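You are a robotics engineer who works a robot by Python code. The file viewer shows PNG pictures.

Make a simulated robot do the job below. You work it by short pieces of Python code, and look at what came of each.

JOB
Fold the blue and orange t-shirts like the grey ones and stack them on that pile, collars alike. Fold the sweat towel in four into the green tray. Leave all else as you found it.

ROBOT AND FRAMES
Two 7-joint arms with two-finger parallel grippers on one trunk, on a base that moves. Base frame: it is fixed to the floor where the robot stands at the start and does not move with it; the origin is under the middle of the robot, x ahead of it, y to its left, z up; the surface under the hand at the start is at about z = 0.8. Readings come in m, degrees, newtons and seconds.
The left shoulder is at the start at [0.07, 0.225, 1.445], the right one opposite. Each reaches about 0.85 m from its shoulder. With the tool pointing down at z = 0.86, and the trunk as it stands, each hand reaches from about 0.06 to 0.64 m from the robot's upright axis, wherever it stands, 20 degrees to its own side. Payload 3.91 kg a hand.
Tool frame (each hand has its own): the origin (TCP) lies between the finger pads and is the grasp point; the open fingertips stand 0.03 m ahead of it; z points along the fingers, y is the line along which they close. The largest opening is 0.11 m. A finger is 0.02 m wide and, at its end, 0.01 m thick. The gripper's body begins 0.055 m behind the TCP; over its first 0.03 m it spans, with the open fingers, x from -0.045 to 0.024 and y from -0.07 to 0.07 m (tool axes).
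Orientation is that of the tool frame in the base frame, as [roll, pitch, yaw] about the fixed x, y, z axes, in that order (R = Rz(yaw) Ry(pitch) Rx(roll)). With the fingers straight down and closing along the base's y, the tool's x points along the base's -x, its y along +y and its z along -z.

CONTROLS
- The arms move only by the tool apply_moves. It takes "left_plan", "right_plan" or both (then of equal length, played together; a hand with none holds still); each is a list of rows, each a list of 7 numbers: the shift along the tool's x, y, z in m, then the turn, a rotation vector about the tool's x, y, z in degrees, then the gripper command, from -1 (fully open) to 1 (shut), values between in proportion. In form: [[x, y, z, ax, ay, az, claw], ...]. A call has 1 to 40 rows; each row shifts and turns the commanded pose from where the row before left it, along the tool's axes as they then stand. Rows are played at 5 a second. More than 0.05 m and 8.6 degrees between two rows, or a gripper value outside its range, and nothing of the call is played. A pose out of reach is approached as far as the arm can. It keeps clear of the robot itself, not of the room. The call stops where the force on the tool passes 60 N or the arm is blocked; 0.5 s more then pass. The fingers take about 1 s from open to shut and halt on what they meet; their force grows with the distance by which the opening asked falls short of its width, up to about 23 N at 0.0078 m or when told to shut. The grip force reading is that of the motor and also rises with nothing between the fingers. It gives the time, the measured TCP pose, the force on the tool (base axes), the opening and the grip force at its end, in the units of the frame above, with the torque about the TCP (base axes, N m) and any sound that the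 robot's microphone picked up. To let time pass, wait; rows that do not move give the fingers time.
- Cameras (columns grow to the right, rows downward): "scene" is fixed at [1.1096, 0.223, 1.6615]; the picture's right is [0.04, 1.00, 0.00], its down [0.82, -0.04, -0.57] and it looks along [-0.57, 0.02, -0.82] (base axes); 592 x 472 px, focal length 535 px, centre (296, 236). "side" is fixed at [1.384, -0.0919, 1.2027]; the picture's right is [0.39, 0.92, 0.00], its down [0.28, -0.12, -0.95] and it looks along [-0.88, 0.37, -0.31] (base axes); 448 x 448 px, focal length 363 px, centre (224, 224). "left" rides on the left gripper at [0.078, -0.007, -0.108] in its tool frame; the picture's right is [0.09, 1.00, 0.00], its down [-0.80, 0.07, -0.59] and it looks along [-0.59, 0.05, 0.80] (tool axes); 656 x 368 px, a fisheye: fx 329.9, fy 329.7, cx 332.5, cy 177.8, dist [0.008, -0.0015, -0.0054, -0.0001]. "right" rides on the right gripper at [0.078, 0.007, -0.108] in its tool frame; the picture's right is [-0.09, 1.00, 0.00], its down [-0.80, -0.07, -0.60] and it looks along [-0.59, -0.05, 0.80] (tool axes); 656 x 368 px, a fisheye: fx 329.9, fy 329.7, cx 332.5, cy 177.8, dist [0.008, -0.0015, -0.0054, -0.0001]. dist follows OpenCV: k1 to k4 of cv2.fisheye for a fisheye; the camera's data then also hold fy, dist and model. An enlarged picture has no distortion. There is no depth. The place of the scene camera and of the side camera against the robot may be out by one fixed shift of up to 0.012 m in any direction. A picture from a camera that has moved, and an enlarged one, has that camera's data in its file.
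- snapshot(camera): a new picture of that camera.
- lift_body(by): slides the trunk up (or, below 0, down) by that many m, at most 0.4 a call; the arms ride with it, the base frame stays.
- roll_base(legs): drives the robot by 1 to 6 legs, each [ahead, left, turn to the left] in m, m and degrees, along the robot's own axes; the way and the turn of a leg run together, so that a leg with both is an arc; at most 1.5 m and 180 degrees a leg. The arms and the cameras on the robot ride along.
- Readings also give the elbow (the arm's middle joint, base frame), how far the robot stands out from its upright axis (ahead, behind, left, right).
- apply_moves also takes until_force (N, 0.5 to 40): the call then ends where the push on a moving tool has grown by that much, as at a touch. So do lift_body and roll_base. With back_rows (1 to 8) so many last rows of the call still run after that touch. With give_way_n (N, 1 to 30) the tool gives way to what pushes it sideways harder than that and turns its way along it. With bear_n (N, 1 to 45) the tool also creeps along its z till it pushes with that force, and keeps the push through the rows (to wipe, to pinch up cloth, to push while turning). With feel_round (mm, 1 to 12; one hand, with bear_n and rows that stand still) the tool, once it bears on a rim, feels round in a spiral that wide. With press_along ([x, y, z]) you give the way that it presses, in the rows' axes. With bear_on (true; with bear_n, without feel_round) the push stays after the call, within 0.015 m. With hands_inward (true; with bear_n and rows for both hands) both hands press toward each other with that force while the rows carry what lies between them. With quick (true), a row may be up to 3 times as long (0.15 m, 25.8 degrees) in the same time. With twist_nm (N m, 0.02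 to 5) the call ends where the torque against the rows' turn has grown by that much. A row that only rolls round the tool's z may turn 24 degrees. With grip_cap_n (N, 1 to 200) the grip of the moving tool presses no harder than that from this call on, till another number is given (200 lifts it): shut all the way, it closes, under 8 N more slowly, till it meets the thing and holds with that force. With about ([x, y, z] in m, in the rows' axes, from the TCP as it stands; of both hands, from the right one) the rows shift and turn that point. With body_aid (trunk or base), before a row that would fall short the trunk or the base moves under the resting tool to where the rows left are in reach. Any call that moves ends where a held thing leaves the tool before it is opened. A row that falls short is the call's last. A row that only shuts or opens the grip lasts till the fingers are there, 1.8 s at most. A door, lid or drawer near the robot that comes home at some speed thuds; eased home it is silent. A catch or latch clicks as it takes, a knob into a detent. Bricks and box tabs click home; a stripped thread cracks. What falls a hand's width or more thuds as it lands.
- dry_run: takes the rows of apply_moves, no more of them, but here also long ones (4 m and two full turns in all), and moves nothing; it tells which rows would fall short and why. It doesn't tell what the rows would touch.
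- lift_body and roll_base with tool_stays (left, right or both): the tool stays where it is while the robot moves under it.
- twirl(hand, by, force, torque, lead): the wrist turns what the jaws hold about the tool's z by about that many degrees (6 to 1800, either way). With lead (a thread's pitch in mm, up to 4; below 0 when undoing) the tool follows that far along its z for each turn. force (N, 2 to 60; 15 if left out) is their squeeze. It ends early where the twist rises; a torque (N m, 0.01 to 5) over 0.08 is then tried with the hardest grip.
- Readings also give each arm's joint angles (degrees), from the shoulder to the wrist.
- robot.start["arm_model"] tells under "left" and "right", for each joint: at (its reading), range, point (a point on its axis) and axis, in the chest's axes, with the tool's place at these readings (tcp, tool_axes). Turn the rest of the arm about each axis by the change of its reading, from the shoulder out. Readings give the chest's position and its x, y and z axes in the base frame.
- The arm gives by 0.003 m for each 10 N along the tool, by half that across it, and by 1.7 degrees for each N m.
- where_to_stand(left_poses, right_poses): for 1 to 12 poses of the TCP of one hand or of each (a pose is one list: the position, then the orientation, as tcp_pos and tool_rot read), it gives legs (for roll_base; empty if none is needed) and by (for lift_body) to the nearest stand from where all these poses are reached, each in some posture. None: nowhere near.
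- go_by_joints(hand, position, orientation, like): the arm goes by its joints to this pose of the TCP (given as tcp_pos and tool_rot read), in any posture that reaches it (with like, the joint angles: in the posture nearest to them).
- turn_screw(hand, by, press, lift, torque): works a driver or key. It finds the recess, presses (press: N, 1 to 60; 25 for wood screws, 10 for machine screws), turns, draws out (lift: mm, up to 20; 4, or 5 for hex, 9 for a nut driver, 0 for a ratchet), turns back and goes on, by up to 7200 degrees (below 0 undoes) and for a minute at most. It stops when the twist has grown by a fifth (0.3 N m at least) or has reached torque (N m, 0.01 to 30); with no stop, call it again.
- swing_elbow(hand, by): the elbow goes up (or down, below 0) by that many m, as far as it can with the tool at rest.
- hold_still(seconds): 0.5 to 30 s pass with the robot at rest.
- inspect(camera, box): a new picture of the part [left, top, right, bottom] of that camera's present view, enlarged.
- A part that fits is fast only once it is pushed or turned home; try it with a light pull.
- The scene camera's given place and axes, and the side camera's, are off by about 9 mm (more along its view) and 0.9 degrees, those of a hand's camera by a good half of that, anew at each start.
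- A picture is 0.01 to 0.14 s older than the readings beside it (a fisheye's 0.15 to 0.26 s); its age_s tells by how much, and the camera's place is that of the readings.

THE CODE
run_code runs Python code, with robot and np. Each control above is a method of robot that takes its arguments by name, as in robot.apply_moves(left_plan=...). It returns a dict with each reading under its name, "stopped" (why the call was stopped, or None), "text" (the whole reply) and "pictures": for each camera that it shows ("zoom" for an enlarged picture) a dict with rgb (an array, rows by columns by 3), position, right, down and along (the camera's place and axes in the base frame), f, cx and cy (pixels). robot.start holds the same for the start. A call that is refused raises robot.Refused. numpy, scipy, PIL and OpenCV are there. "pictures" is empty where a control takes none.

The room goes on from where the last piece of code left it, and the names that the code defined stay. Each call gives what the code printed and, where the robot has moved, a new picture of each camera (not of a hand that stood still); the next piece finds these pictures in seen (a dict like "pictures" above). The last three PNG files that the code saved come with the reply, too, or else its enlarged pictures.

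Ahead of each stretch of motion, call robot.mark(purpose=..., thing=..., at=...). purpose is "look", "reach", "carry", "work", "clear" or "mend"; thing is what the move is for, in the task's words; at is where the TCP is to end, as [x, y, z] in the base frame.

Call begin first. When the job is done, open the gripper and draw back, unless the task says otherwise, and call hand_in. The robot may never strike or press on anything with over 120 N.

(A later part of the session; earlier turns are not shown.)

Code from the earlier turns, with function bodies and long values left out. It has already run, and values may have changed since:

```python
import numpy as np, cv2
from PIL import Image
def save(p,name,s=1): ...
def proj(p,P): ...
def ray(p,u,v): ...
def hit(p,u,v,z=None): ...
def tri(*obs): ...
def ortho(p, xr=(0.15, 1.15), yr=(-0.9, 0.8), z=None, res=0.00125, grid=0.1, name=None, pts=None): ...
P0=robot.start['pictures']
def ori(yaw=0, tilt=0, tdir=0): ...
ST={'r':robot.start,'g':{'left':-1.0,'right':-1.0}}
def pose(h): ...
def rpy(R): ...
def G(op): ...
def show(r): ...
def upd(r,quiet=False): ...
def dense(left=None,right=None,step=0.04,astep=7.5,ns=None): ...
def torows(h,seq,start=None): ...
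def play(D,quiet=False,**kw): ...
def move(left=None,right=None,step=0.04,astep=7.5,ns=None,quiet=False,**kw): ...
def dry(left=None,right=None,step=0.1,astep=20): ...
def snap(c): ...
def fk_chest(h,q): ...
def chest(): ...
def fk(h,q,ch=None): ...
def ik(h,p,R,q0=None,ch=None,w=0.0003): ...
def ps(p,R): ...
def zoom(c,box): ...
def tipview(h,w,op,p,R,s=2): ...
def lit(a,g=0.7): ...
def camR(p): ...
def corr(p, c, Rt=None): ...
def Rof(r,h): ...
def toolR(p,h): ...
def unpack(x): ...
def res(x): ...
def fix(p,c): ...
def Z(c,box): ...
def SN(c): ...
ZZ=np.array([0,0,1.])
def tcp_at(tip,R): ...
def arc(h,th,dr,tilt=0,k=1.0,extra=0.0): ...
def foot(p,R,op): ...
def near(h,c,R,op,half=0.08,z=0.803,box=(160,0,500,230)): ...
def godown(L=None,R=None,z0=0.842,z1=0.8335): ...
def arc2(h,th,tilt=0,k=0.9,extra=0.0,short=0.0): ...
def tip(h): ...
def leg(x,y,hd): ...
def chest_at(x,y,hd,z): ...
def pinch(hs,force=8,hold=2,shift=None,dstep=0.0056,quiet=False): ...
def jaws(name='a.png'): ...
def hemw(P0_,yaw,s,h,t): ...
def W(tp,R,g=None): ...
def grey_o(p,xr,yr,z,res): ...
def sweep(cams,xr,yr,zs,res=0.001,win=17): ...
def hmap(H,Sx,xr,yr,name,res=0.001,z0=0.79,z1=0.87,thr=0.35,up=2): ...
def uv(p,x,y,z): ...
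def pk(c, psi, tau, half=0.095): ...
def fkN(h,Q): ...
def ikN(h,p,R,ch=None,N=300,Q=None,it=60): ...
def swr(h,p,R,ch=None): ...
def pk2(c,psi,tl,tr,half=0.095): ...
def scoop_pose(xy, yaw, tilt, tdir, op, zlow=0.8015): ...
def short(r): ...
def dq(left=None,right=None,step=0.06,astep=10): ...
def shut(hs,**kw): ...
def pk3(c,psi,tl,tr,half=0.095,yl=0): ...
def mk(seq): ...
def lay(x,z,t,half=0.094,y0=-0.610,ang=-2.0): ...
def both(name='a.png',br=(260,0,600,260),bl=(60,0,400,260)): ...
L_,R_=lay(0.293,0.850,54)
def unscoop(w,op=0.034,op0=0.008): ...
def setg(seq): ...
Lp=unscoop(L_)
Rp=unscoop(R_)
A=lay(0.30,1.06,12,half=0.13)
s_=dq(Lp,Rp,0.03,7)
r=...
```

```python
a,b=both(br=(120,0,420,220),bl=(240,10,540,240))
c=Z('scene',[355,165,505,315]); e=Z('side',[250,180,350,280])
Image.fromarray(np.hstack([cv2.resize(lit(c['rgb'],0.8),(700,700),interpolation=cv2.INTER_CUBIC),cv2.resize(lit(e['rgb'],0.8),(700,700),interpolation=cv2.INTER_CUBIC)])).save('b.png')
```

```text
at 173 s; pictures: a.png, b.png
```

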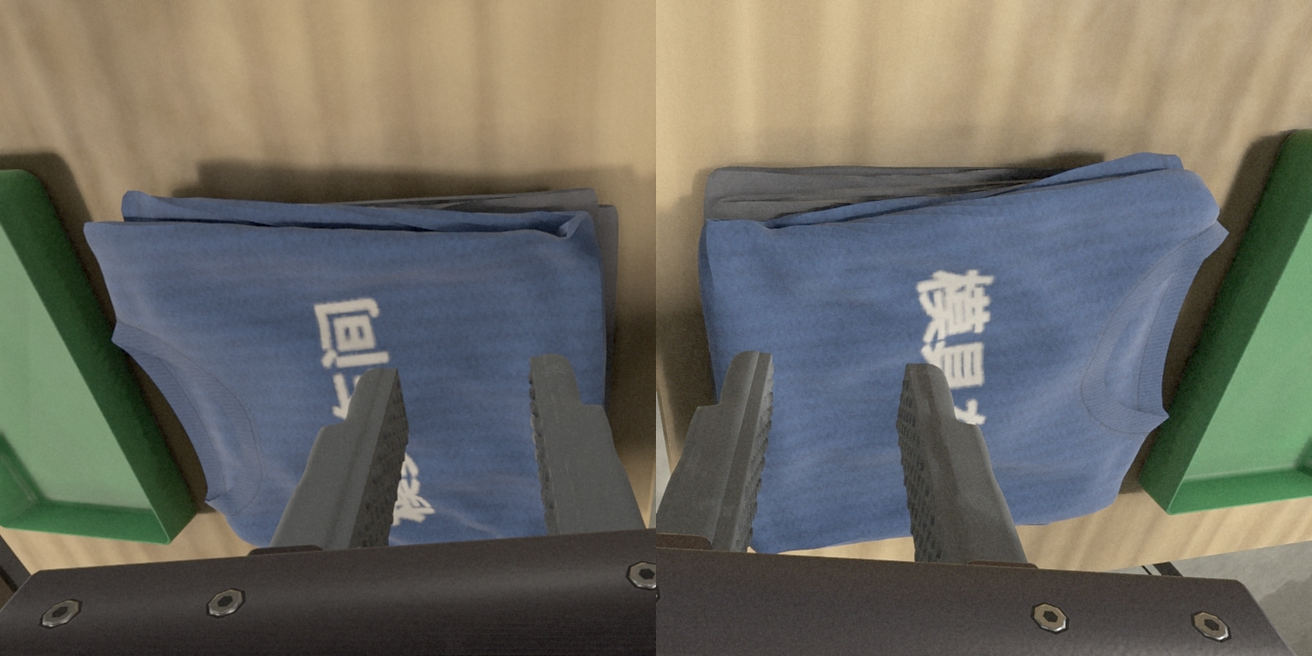

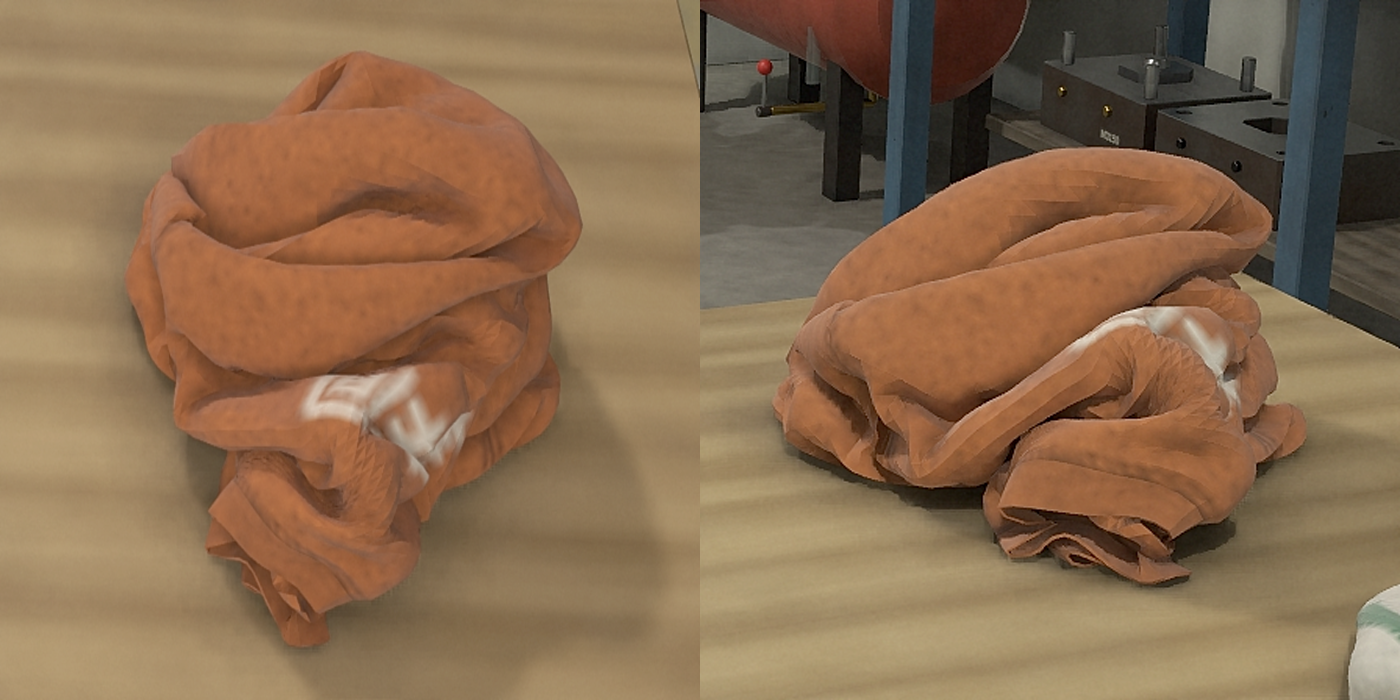

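```python
robot.mark(purpose='reach',thing='orange t-shirt',at=[0.47,0.6,1.09])
r=upd(robot.roll_base(legs=[leg(0.04,0.44,0)]))
a=Z('right',[120,0,480,230]);b=Z('left',[200,0,560,230])
Image.fromarray(lit(np.hstack([ortho(p,(0.33,0.71),(0.33,0.69),z=0.85,res=0.00055,grid=0.05) for p in(a,b)]),0.8)).save('a.png')
Image.fromarray(lit(cv2.resize(P0['left']['rgb'][0:250,260:520],None,fx=3,fy=3,interpolation=cv2.INTER_CUBIC),0.9)).save('b.png')
```

```text
t 179.0 stopped: None
  left [0.4549, 0.6073, 1.088] [167.9, -0.5, 87.3] F [-0.7, 1.3, 1.1] op 0.0344 gf 0.0 q [3.4, 22.4, -33.1, 121.9, 49.7, -107.7, -104.5] el [0.138, 0.766, 1.155]
  right [0.4555, 0.3481, 1.0889] [-167.9, -0.2, -89.5] F [-0.5, 0.1, 0.1] op 0.0338 gf 0.0 q [20.2, 24.9, -56.9, 116.7, 64.5, -112.2, -94.4] el [0.22, 0.102, 1.177]
  base [0.037, 0.4343, 0.7] chest [0.044, 0.4388, 1.4349]
at 179 s; pictures: scene, right, left, side, a.png, b.png
```

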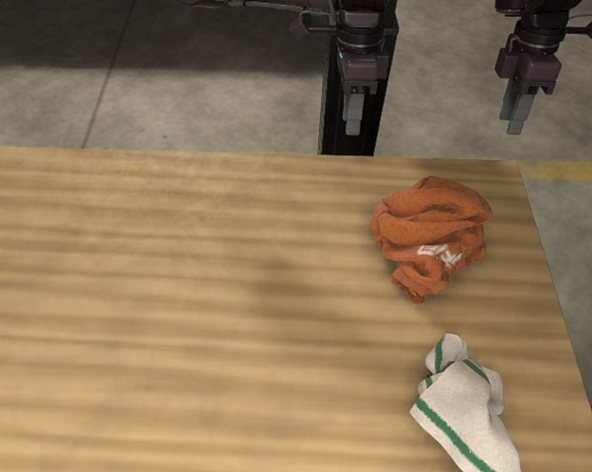

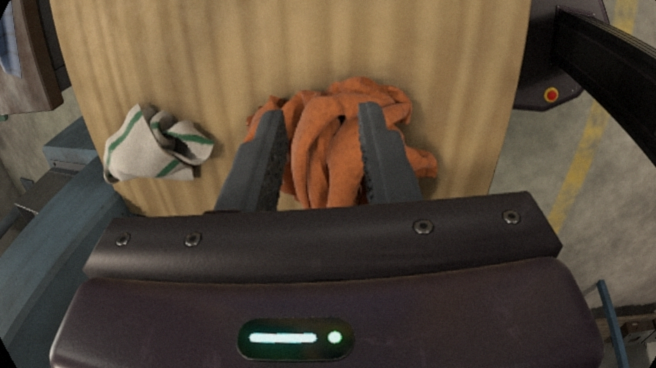

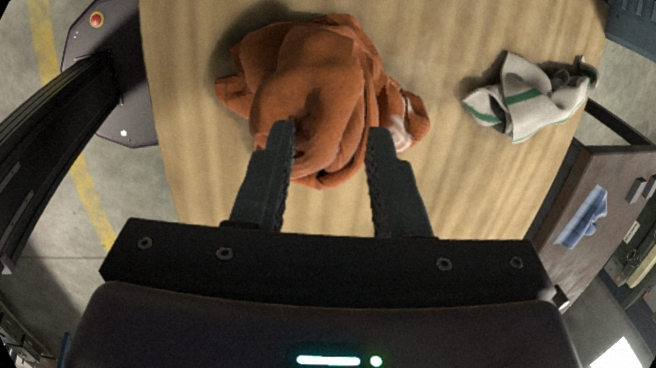

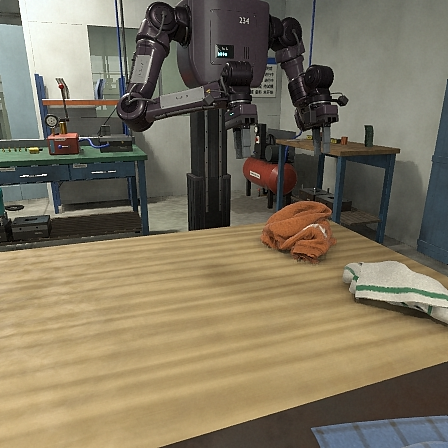

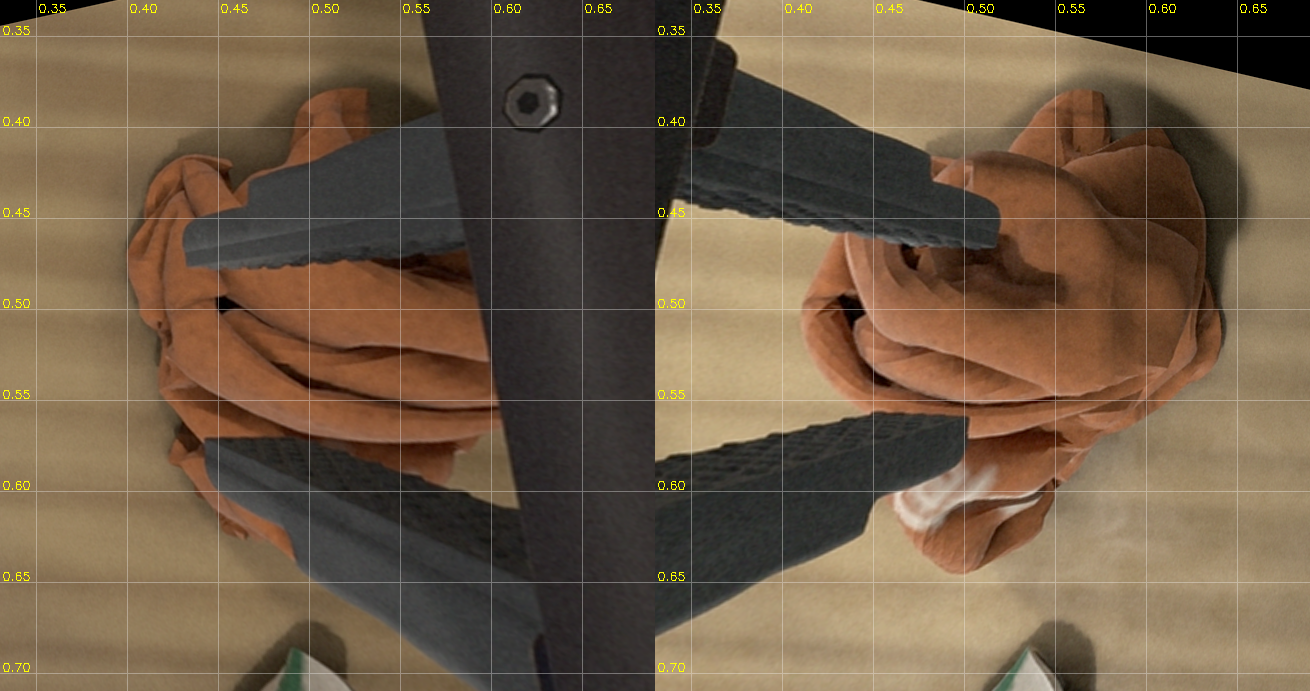

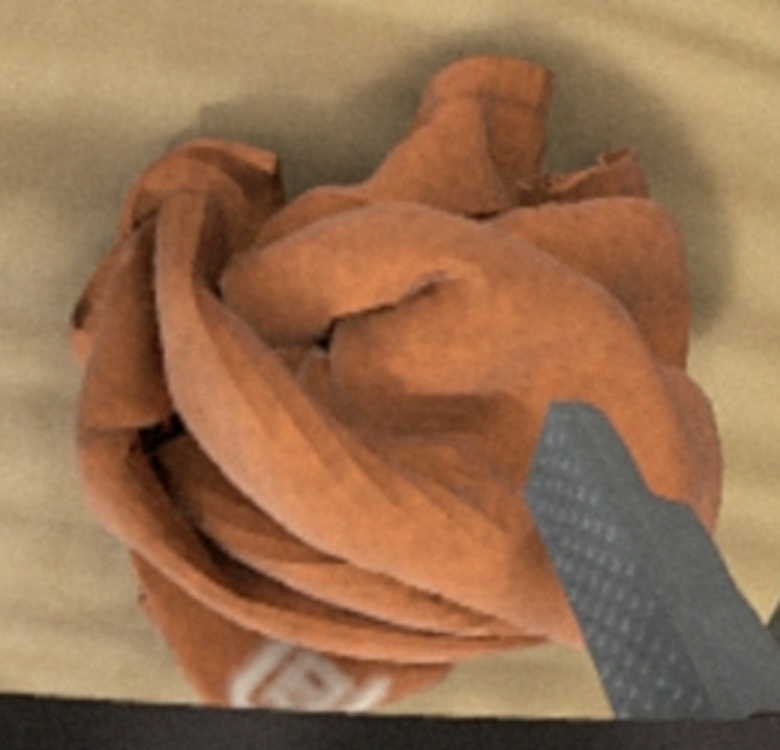

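```python
a1=Z('right',[385,125,455,195]);a2=Z('right',[320,60,420,140]);b1=Z('left',[205,20,295,130]); e=Z('side',[280,225,340,275])
Image.fromarray(lit(np.vstack([np.hstack([a1['rgb'],a2['rgb']]),np.hstack([b1['rgb'],cv2.resize(e['rgb'],(656,656))])]),0.7)).save('a.png')
```

```text
at 179 s; pictures: a.png
```

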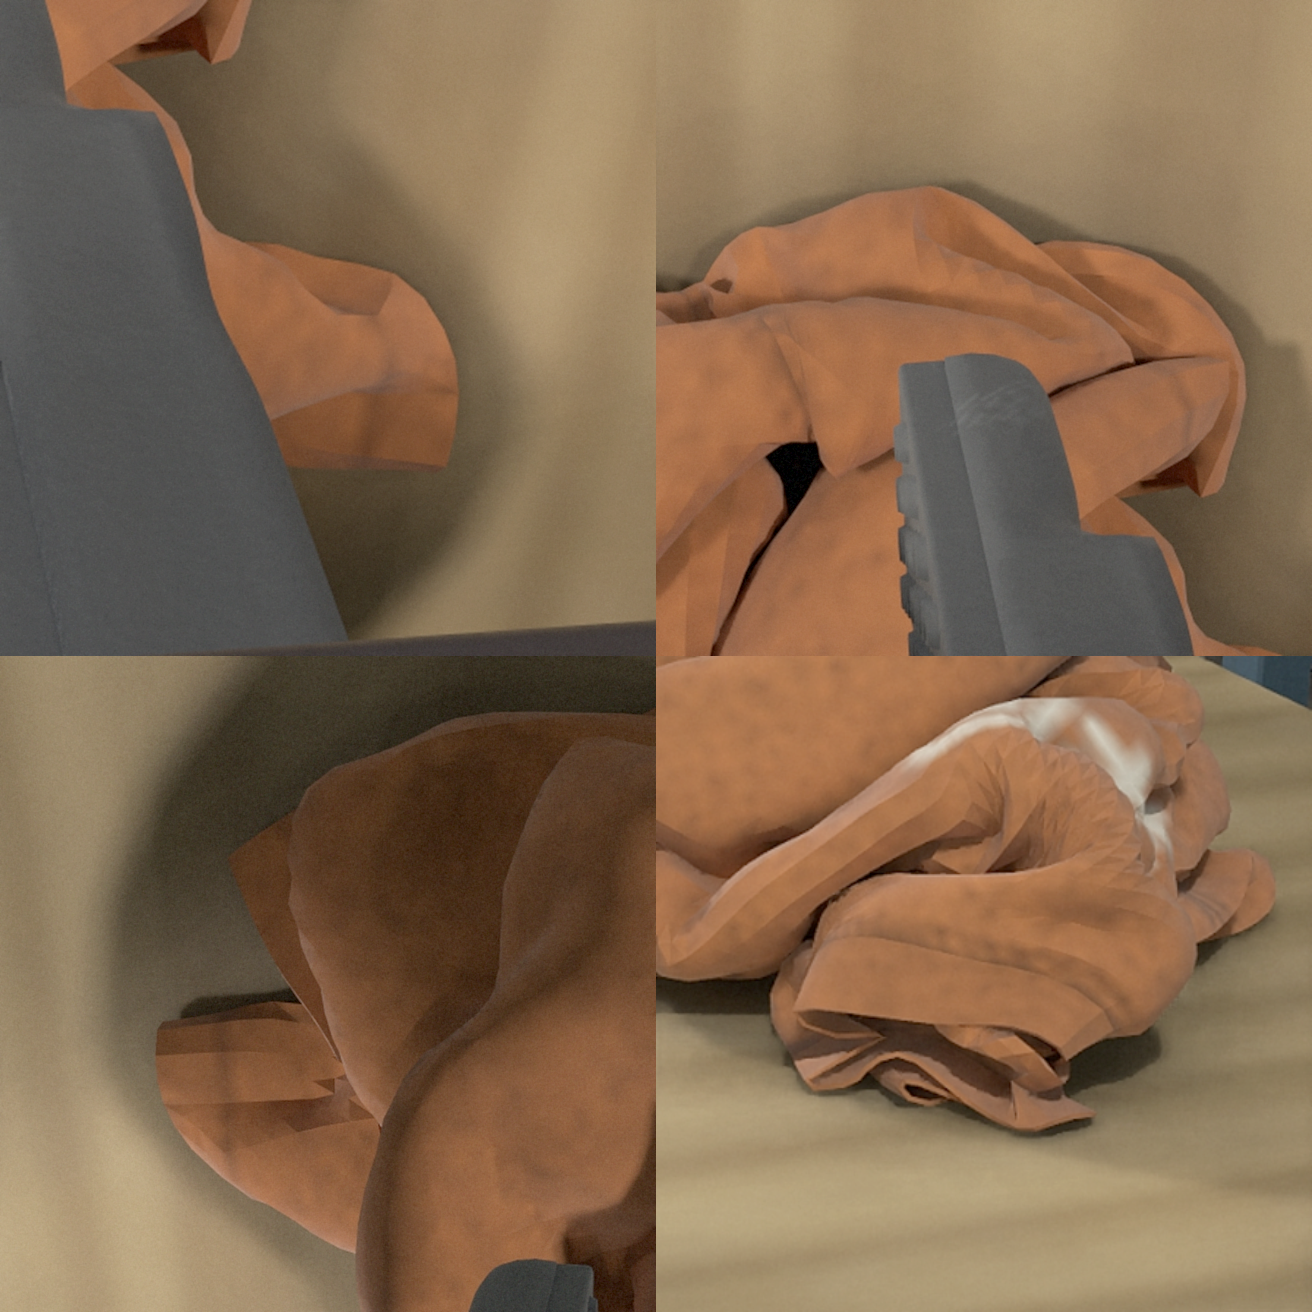

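```python
c=Z('scene',[355,165,505,315]); kc=c['rgb'].shape[0]/700; ke=e['rgb'].shape[0]/656
print(c['rgb'].shape,e['rgb'].shape)
def sc_(u,v): return (c,u*c['rgb'].shape[1]/700,v*c['rgb'].shape[0]/700)
def sd_(u,v): return (e,(u-656)*e['rgb'].shape[1]/656,(v-656)*e['rgb'].shape[0]/656)
print(tri(sc_(210,515),sd_(797,1010)))
print(tri(sc_(322,612),sd_(1113,1035)))
print(tri(sc_(326,643),sd_(1093,1115)))
print(tri(sc_(207,550),sd_(805,1085)))
print(tri(sc_(420,555),sd_(1195,950)))
print('near',tri((a1,447,466),(b1,160,1023-656)),tri((a1,457,390),(b1,157,1075-656)))
print(hit(a1,400,275,0.815),hit(a1,280,465,0.81),hit(b1,300,1005-656,0.81),hit(b1,230,860-656,0.83),hit(a2,1205-656,495,0.82))
```

```text
(472, 592, 3) (448, 448, 3)
(array([0.6037, 0.432 , 0.8196]), [0.0017864081583642234, 0.0017864081583644832])
(array([0.6557, 0.4813, 0.8265]), [0.0065636792478322185, 0.006563679247832117])
(array([0.653 , 0.4852, 0.8024]), [0.0022241350220113918, 0.002224135022011489])
(array([0.6087, 0.4326, 0.8013]), [0.0015745481021182818, 0.0015745481021183156])
(array([0.6317, 0.529 , 0.8309]), [0.002616144127586454, 0.0026161441275862254])
near (array([0.3743, 0.5629, 0.8068]), [0.0008316675085668162, 0.0008316675085667587]) (array([0.3723, 0.5493, 0.8015]), [0.0007093281743591075, 0.0007093281743590302])
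[0.3869 0.516  0.815 ] [0.404  0.5628 0.81  ] [0.4062 0.5669 0.81  ] [0.3978 0.6027 0.83  ] [0.4206 0.4727 0.82  ]
at 179 s; pictures: 252_zoom.png
```

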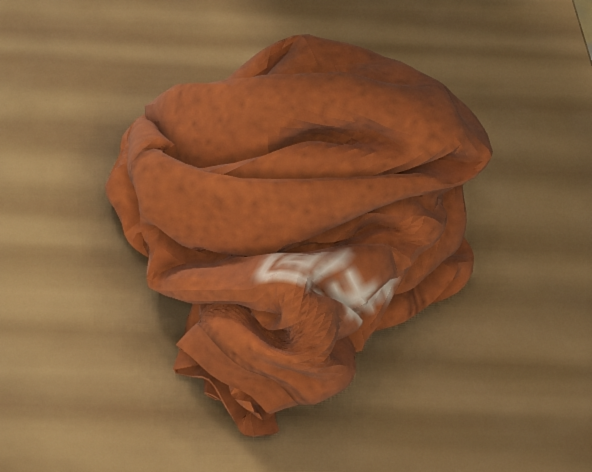

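```python
def tipcheck(name='a.png',hs=('right','left'),cams=('scene','side')):
    rows=[]
    for cam in cams:
        full=SN(cam); ims=[]
        for h in hs:
            p,R=pose(h); op=ST['r'][h+'_opening']; u,v=proj(full,p+R[:,2]*0.015); u,v=float(u),float(v); s_=32 if cam=='scene' else 22
            Hh,Ww=full['rgb'].shape[:2]
            bx=[max(0,u-s_),max(0,v-s_),min(Ww,u+s_),min(Hh,v+s_)]
            if bx[2]-bx[0]<10 or bx[3]-bx[1]<10: ims.append(np.zeros((400,400,3),np.uint8)); continue
            w=Z(cam,[int(x) for x in bx]); im=lit(w['rgb']).copy()
            for a_ in(-.0093,.0093):
                for b_ in(-op/2-0.008,-op/2,op/2,op/2+0.008):
                    uu,vv=proj(w,p+R@np.array([a_,b_,0.03])); cv2.circle(im,(int(uu),int(vv)),3,(255,0,0),-1)
            m=min(im.shape[:2]); o=(im.shape[1]-m)//2; ims.append(cv2.resize(im[:m,o:o+m],(400,400)))
        rows+=ims
    Image.fromarray(np.hstack(rows)).save(name)
tipcheck()
```

```text
at 179 s; pictures: a.png
```

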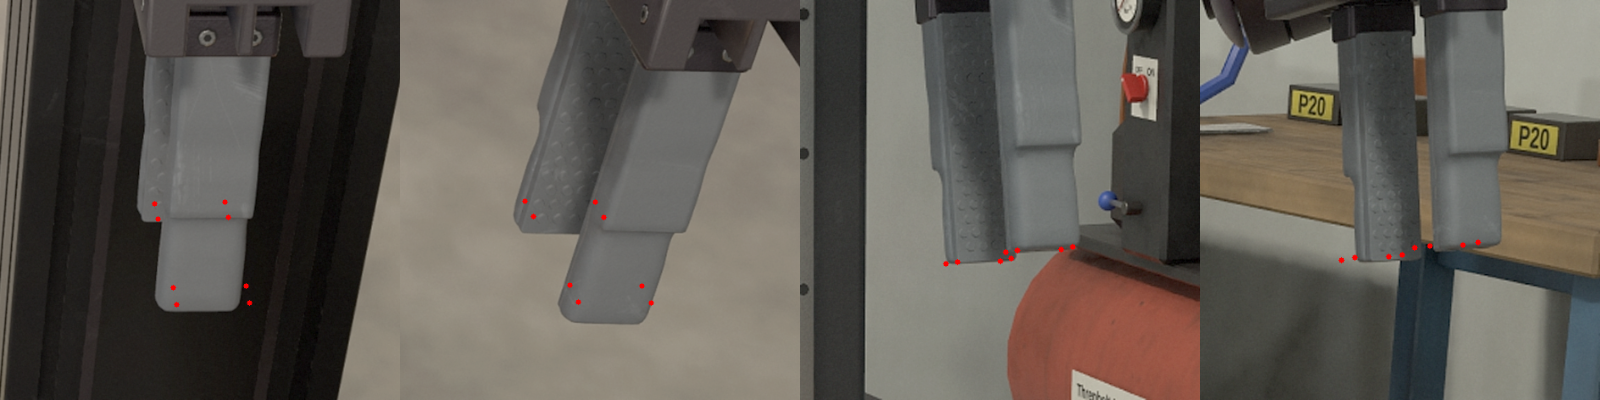

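```python
robot.mark(purpose='reach',thing='orange t-shirt, sleeve end and hem corner',at=[0.615,0.472,0.835])
r=upd(robot.lift_body(by=-0.10),True)
Lp=[((0.40,0.57,0.985),ori(-40),G(0.06)),((0.383,0.543,0.93),ori(0),G(0.066))]
Rp=[((0.57,0.41,0.99),ori(115,4,0),G(0.08)),((0.616,0.47,0.93),ori(137),G(0.098))]
s_=dq(Lp+[((0.383,0.543,0.832),)],Rp+[((0.616,0.47,0.832),)],0.03,7); print(s_)
if 'every row' in s_:
    r=move(left=Lp,right=Rp,step=0.035)
    Image.fromarray(lit(np.hstack([near('right',(0.616,0.47,0.83),ori(137),0.098,z=0.815,half=0.09),near('left',(0.383,0.543,0.83),ori(0),0.066,z=0.808,half=0.09)]))).save('a.png')
```

```text
(18 rows) left hand would fall short: row 7, 8, 9, 10, 11, 12, 13, 14 (row 7: the arm would meet the robot's body; short by 0.008 m and 7.0 degrees; another posture of the arm reaches the last pose; with body_aid the robot looks for a place from which the rows are in reach)
right hand would fall short: row 12, 13, 14, 15, 16, 17, 18 (row 12: the arm would meet the robot's body; short by 0.016 m and 4.0 degrees; another posture
at 181 s; pictures: scene, right, left, side
```

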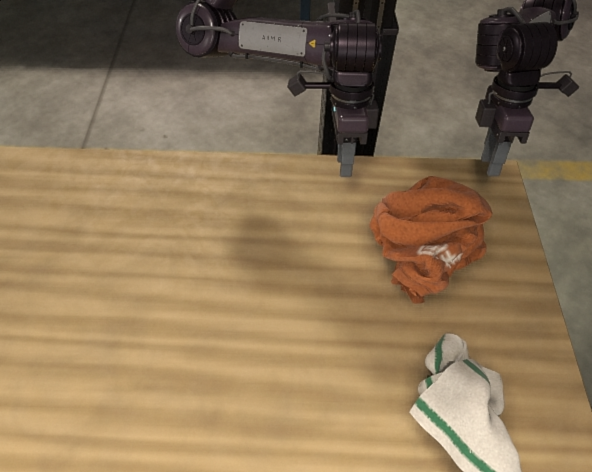

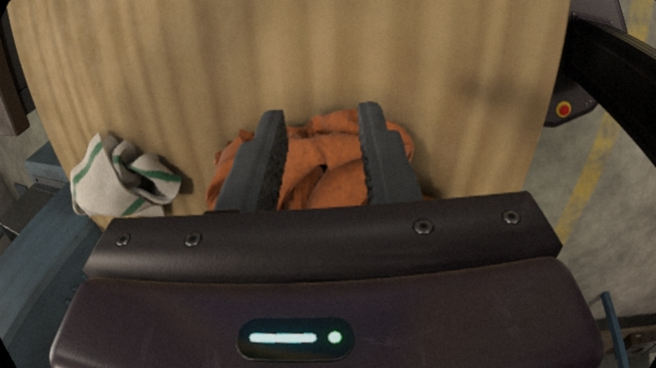

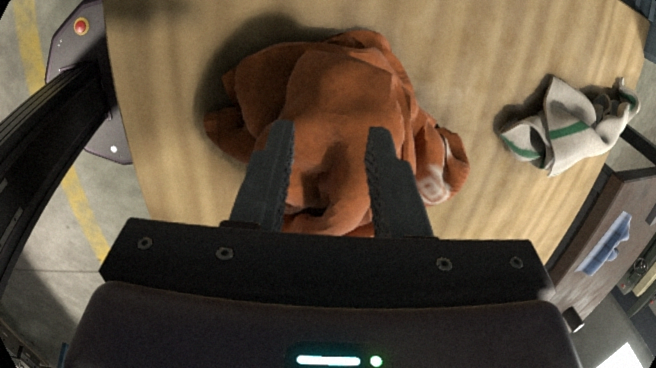

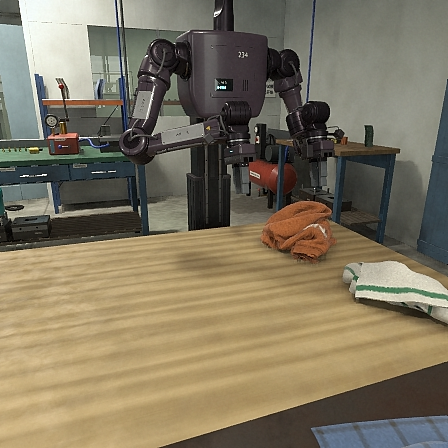

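```python
def best(h,p,R,pref=None,ch=None):
    Q,sw,P=ikN(h,np.array(p,float),R,ch,N=500)
    if not len(Q): return None
    q0=np.array(ST['r'][h+'_joint angles'])
    cost=np.abs(Q[:,4])*1.0+0.15*np.abs(Q-q0).max(1)+np.where(P[:,3,2]<0.92,1000,0) if pref is None else np.abs(sw-pref)+0.1*np.abs(Q-q0).max(1)
    i=cost.argmin(); return Q[i].round(1),round(sw[i]),P[i,3].round(3)
def gj(h,p,R,pref=None,quiet=False):
    b=best(h,p,R,pref); print(h,'like',b)
    return upd(robot.go_by_joints(hand=h,position=[float(a) for a in p],orientation=rpy(R),like=[float(a) for a in b[0]]),quiet)
print(best('left',(0.383,0.543,0.96),ori(0)),best('right',(0.616,0.47,0.95),ori(137)),best('right',(0.616,0.47,0.832),ori(137)))
```

```text
(array([  -4.9,   14.2,  -33.6,  122.6,   24.4, -112. ,   11.7]), 12, array([0.096, 0.722, 1.042])) (array([ 37.2, -16.5, -18.4,  56.3, -12.1, -96.7, -99.7]), 1, array([0.299, 0.303, 1.119])) (array([  41.6,  -18.3,  -19.6,   29.9,    0.1,  -74.7, -109.7]), 0, array([0.312, 0.313, 1.136]))
at 181 s; pictures: none, as the robot has not moved
```

```python
r=gj('left',(0.383,0.543,0.935),ori(0),quiet=True)
r=gj('right',(0.614,0.468,0.94),ori(137))
print(dq([((0.383,0.543,0.832),ori(0),G(0.066))],[((0.614,0.468,0.832),ori(137),G(0.098))],0.02,7))
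Image.fromarray(lit(np.hstack([near('right',(0.614,0.468,0.83),ori(137),0.098,z=0.815,half=0.09),near('left',(0.383,0.543,0.83),ori(0),0.066,z=0.808,half=0.09)]))).save('a.png')
```

```text
left like (array([ -12.2,    5.2,  -23. ,  120.3,    0.1, -107. ,   22.7]), 0, array([0.06 , 0.679, 1.039]))
Traceback (most recent call last):
  File "code80", line 2, in <module>
    r=gj('left',(0.383,0.543,0.935),ori(0),quiet=True)
  File "code79", line 10, in gj
    return upd(robot.go_by_joints(hand=h,position=[float(a) for a in p],orientation=rpy(R),like=[float(a) for a in b[0]]),quiet)
               ~~~~~~~~~~~~~~~~~~^^^^^^^^^^^^^^^^^^^^^^^^^^^^^^^^^^^^^^^^^^^^^^^^^^^^^^^^^^^^^^^^^^^^^^^^^^^^^^^^^^^^^^^^
Refused: it found no way there; nothing moved
at 181 s; pictures: scene, side
```

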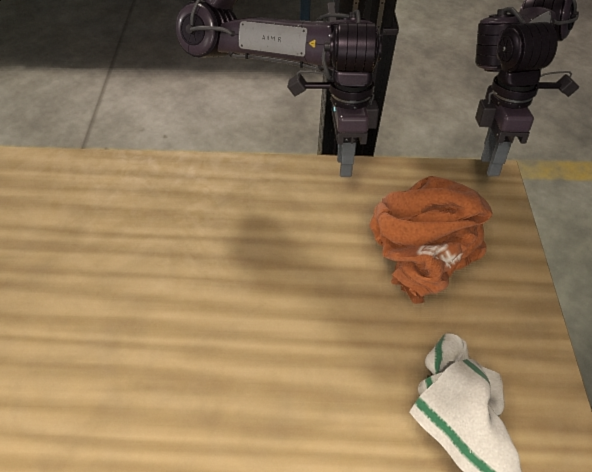

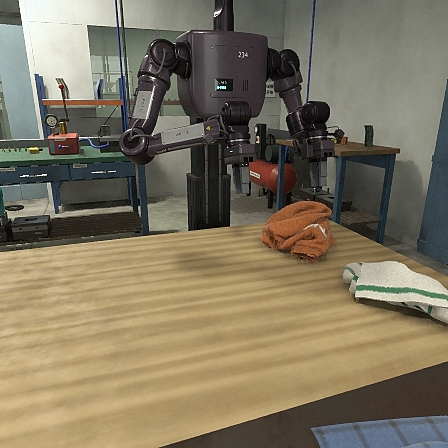

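```python
RLo=ori(0,22,0); pLo=tcp_at((0.385,0.543,0.802),RLo)
r=gj('right',(0.614,0.468,0.94),ori(137),quiet=True)
r=gj('left',pLo+[-0.005,0,0.09],RLo)
print(dq([(pLo,RLo,G(0.066))],[((0.614,0.468,0.832),ori(137),G(0.098))],0.02,7))
Image.fromarray(lit(np.hstack([near('right',(0.614,0.468,0.83),ori(137),0.098,z=0.815,half=0.09),near('left',(0.385,0.543,0.83),ori(0),0.066,z=0.808,half=0.09)]))).save('a.png')
```

```text
right like (array([ 37.4, -15.9, -16.8,  54.7, -21.8, -95.3, -91.5]), 2, array([0.3  , 0.3  , 1.119]))
Traceback (most recent call last):
  File "code81", line 3, in <module>
    r=gj('right',(0.614,0.468,0.94),ori(137),quiet=True)
  File "code79", line 10, in gj
    return upd(robot.go_by_joints(hand=h,position=[float(a) for a in p],orientation=rpy(R),like=[float(a) for a in b[0]]),quiet)
               ~~~~~~~~~~~~~~~~~~^^^^^^^^^^^^^^^^^^^^^^^^^^^^^^^^^^^^^^^^^^^^^^^^^^^^^^^^^^^^^^^^^^^^^^^^^^^^^^^^^^^^^^^^
Refused: it found no way there; nothing moved
at 181 s; pictures: scene, side
```

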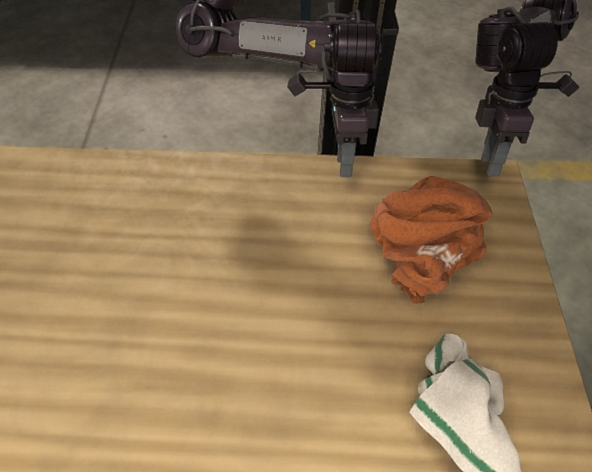

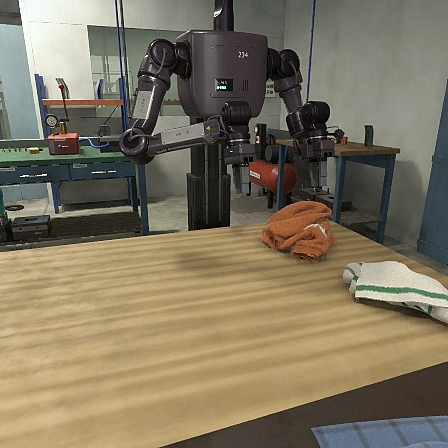

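```python
print(dq(left=[(pLo+[0,0.03,0.13],ori(-45,20,0),G(0.06)),(pLo+[-0.005,0,0.09],RLo),(pLo,RLo)],step=0.03,astep=7))
for t,yw in[(15,137),(25,137),(20,120)]:
    Rr=ori(yw,t,yw-180); pr=tcp_at((0.614,0.468,0.802),Rr)
    print(t,yw,dq(right=[(pr+[-0.03,-0.04,0.13],ori(110,t,-10),G(0.08)),(pr+[0,0,0.09],Rr),(pr,Rr)],step=0.03,astep=7))
print(robot.where_to_stand(left_poses=[ps(pLo,RLo),ps(pLo+[0,0,0.09],RLo)],right_poses=[ps((0.614,0.468,0.832),ori(137)),ps((0.614,0.468,0.94),ori(137))])['text'])
```

```text
(18 rows) every row is in reach
15 137 (14 rows) every row is in reach
25 137 (14 rows) every row is in reach
20 120 (12 rows) right hand would fall short: row 12 (row 12: the arm would meet the robot's body; short by 0.03 m and 0.0 degrees; the last pose is in reach with the trunk moved by -0.1 m; with body_aid the robot looks for a place from which the rows are in reach)
legs: [[0.15, 0.0, 0.0]]
by: 0.0
at 181 s; pictures: scene, side
```

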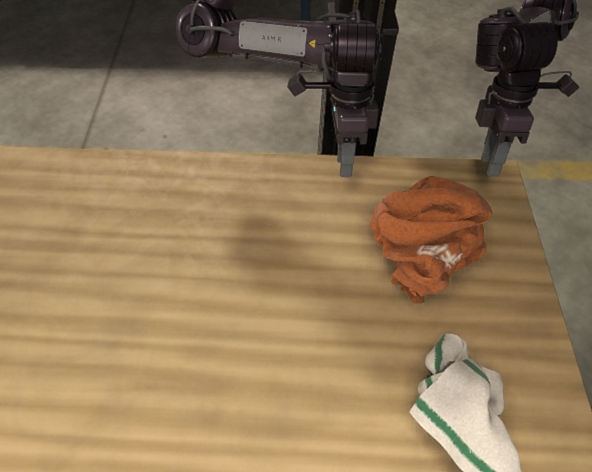

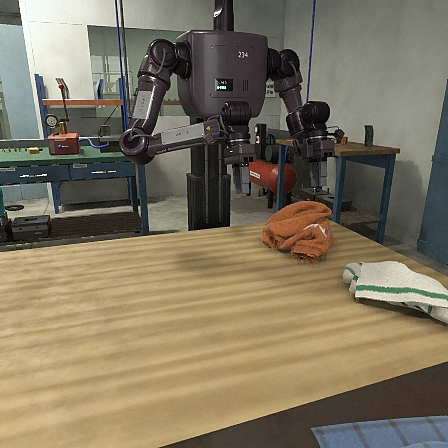

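```python
Rr=ori(137,15,-43); pr=tcp_at((0.614,0.468,0.802),Rr)
Lp=[(pLo+[0,0.03,0.13],ori(-45,20,0),G(0.06)),(pLo+[-0.005,0,0.075],RLo,G(0.066)),(pLo,RLo)]
Rp=[(pr+[-0.03,-0.04,0.14],ori(110,15,-10),G(0.08)),(pr+[0,0,0.09],Rr,G(0.098)),(pr,Rr)]
s_=dq(Lp,Rp,0.03,7); print(s_)
if 'every row' in s_:
    r=move(left=Lp[:2],right=Rp[:2],step=0.03,astep=7)
    Image.fromarray(lit(np.hstack([near('right',(0.614,0.468,0.83),ori(137),0.098,z=0.815,half=0.09),near('left',(0.385,0.543,0.83),ori(0),0.066,z=0.808,half=0.09)]))).save('a.png')
```

```text
(17 rows) every row is in reach
t 185.3 stopped: None
  left [0.368, 0.5426, 0.9046] [179.9, 21.7, 179.9] F [0.9, 1.1, 2.2] op 0.0666 gf 0.0 q [-7.8, 24.7, -56.8, 122.1, 72.0, -77.0, -13.0] el [0.077, 0.771, 1.056]
  right [0.6074, 0.4738, 0.9215] [179.8, -15.1, -43.3] F [0.1, 0.3, -0.4] op 0.0985 gf 0.0 q [34.7, -11.2, -43.0, 59.6, 19.8, -91.7, -113.7] el [0.289, 0.285, 1.103]
  base [0.0369, 0.4343, 0.8] chest [0.043, 0.4365, 1.3348]
   left joints allow a turn about the tool's z of: [360.0, -100.0] | right joints allow a turn about the tool's z of: [20.0, -200.0]
at 185 s; pictures: scene, right, left, side, a.png
```

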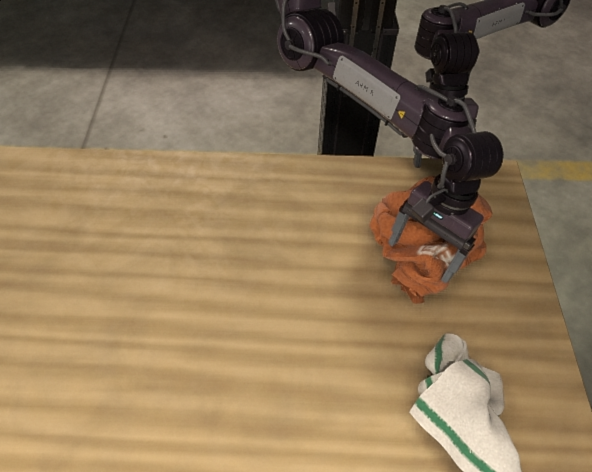

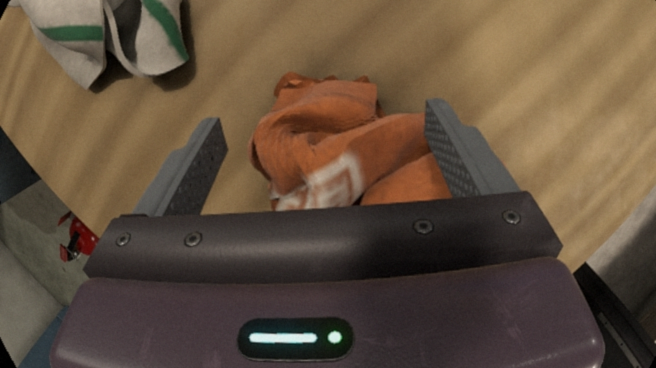

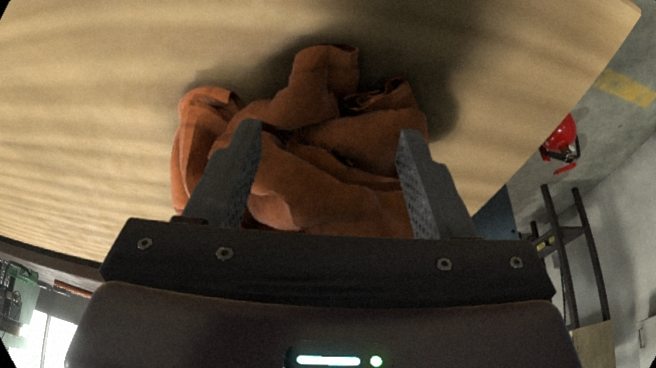

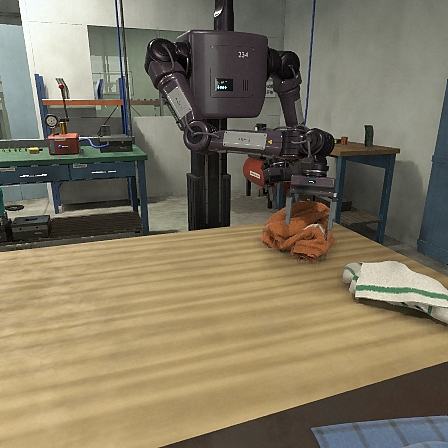

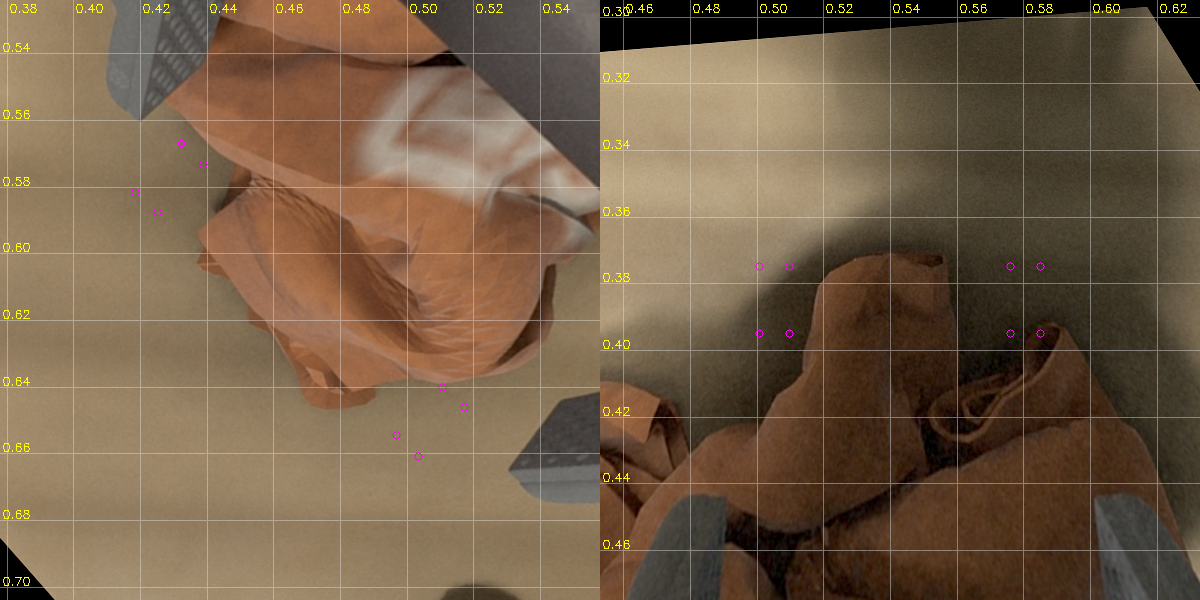

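```python
pLo=tcp_at((0.388,0.537,0.8045),RLo); pr=tcp_at((0.616,0.468,0.804),Rr)
r=move(left=[(pLo+[0,0,0.02],RLo,G(0.06)),(pLo,RLo)],right=[(pr+[0,0,0.02],Rr),(pr,Rr)],step=[0.025,0.008])
robot.mark(purpose='work',thing='grip orange t-shirt at two ends',at=[float(a) for a in pr])
r=shut(['left','right']); jaws()
```

```text
t 187.4 stopped: None
  left [0.3763, 0.5365, 0.8323] [180.0, 22.4, -180.0] F [-0.5, 1.1, 2.3] op 0.0605 gf 0.1 q [-23.3, 10.5, -36.8, 111.1, 41.8, -60.9, -5.2] el [0.003, 0.703, 1.056]
  right [0.6105, 0.4729, 0.8327] [-179.9, -14.9, -42.9] F [-0.6, -0.2, 1.1] op 0.0985 gf 0.1 q [37.2, -12.3, -41.9, 41.7, -5.0, -75.8, -90.5] el [0.298, 0.29, 1.113]
  base [0.0369, 0.4343, 0.8] chest [0.0427, 0.4364, 1.335]
   left joints allow a turn about the tool's z of: [350.0, -40.0] | right joints allow a turn about the tool's z of: [0.0, -130.0]
t 191.8 stopped: None
  left [0.3763, 0.5362, 0.8328] [-179.7, 22.0, -179.8] F [0.5, 1.5, 1.1] op 0.0048 gf 23.0 q [-23.3, 10.2, -36.3, 111.1, 41.2, -61.4, -5.1] el [0.002, 0.701, 1.056]
  right [0.6105, 0.4734, 0.8334] [-179.7, -15.0, -42.8] F [-0.1, 0.4, 4.1] op 0.0107 gf 21.2 q [37.2, -12.2, -42.0, 41.9, -5.1, -75.8, -90.4] el [0.298, 0.29, 1.113]
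  base [0.0369, 0.4343, 0.8] chest [0.0422, 0.4363, 1.3351]
   left joints allow a turn about the tool's z of: [350.0, -40.0] | right joints allow a turn about the tool's z of: [0.0, -130.0]
at 192 s; pictures: scene, right, left, side, a.png
```

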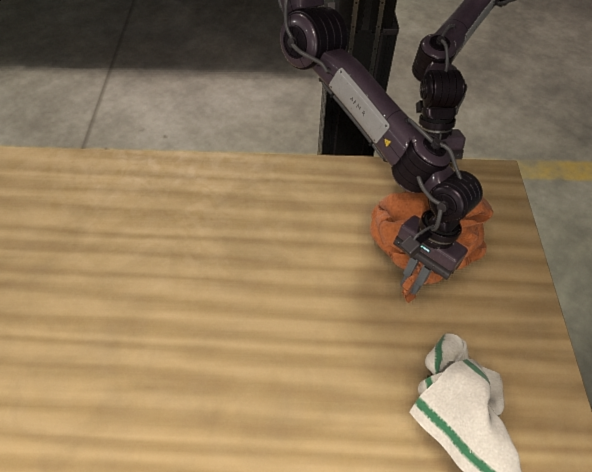

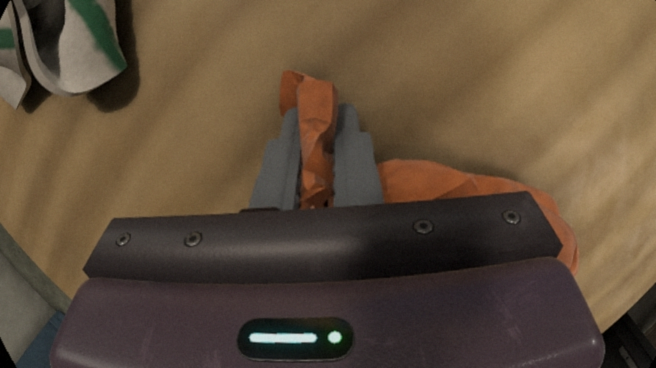

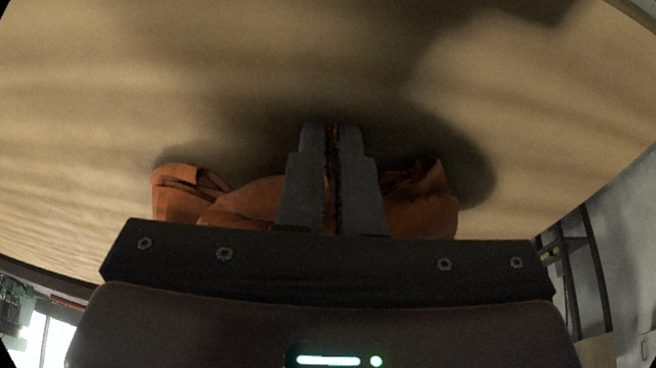

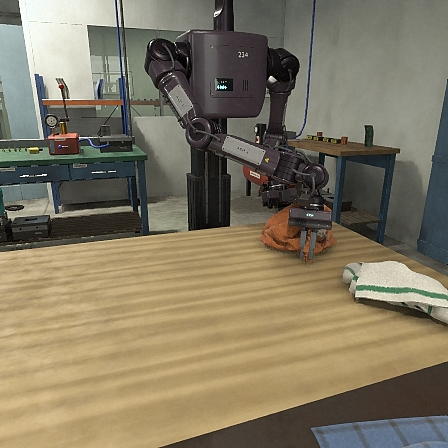

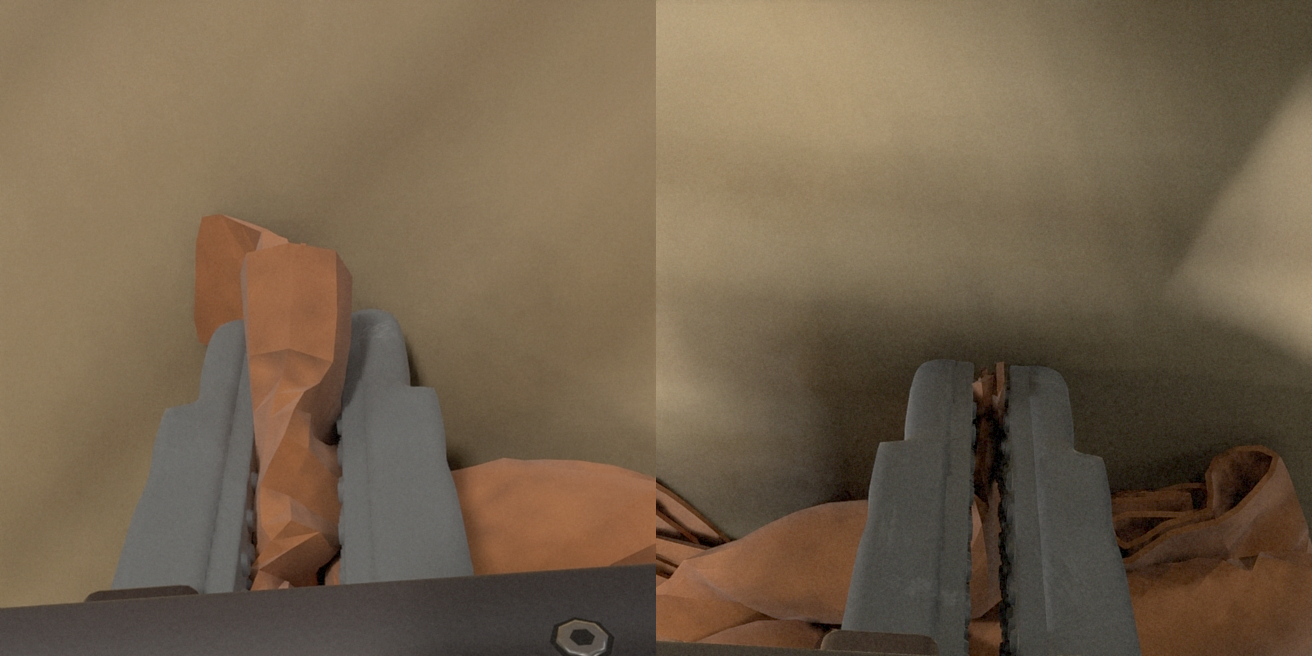

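```python
robot.mark(purpose='work',thing='unfold orange t-shirt',at=[0.55,0.15,1.25])
r=upd(robot.lift_body(by=0.105),True)
Lp=[((0.42,0.55,1.02),ori(-30,28,0)),((0.48,0.58,1.12),ori(-70,38,0)),((0.53,0.60,1.25),ori(-90,50,0))]
Rp=[((0.60,0.40,1.02),ori(120,22,-20)),((0.57,0.30,1.12),ori(100,35,0)),((0.55,0.20,1.25),ori(90,50,0))]
s_=dq(Lp,Rp,0.03,7); print(s_)
if 'every row' in s_:
    r=move(left=Lp,right=Rp,step=0.03,astep=7)
```

```text
(17 rows) every row is in reach
t 198.4 stopped: None
  left [0.5302, 0.5997, 1.2492] [130.0, -0.2, 90.4] F [-1.3, -0.6, 2.0] op 0.0048 gf 23.1 q [5.3, 23.9, -23.5, 135.9, 12.5, -86.1, -69.8] el [0.148, 0.776, 1.165]
  right [0.5505, 0.2001, 1.2505] [-130.3, -0.2, -90.0] F [-0.1, 0.5, -0.6] op 0.0099 gf 19.0 q [-0.3, -3.7, 4.4, 134.5, -2.8, -84.2, -92.5] el [0.13, 0.229, 1.14]
  base [0.0369, 0.4343, 0.8] chest [0.0431, 0.4354, 1.439]
   left joints allow a turn about the tool's z of: [150.0, -280.0] | right joints allow a turn about the tool's z of: [320.0, -80.0]
at 199 s; pictures: scene, right, left, side
```

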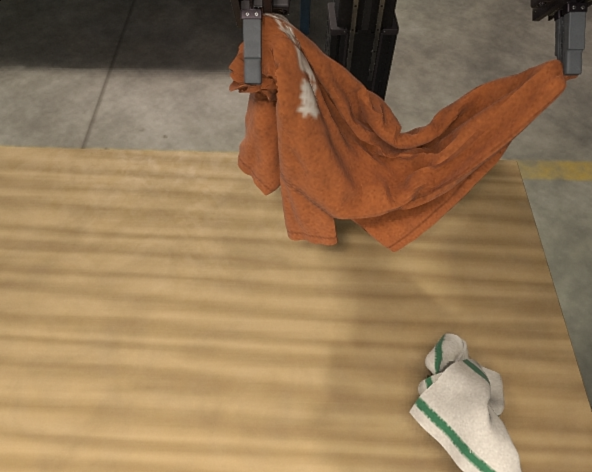

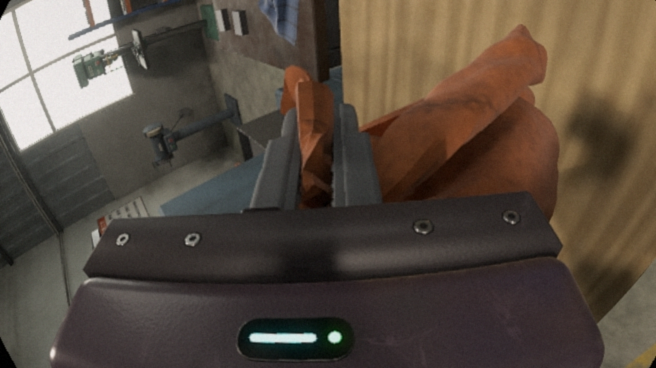

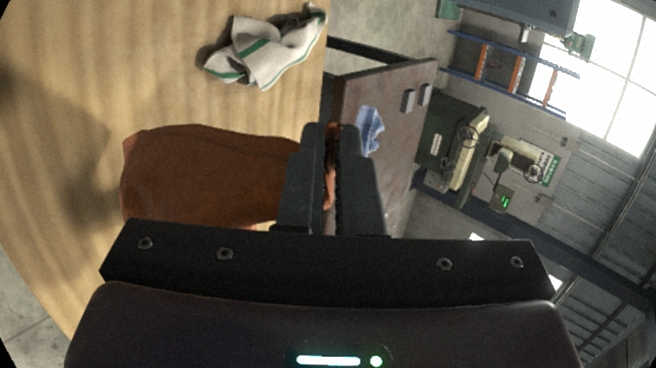

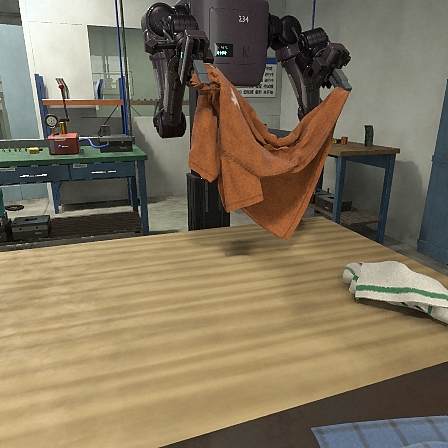

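```python
c=Z('scene',[215,0,592,270]); e=Z('side',[175,50,365,245])
Image.fromarray(lit(cv2.resize(c['rgb'],None,fx=2,fy=2,interpolation=cv2.INTER_CUBIC),0.8)).save('a.png'); Image.fromarray(lit(cv2.resize(e['rgb'],None,fx=2.2,fy=2.2,interpolation=cv2.INTER_CUBIC),0.8)).save('b.png')
```

```text
at 202 s; pictures: a.png, b.png
```

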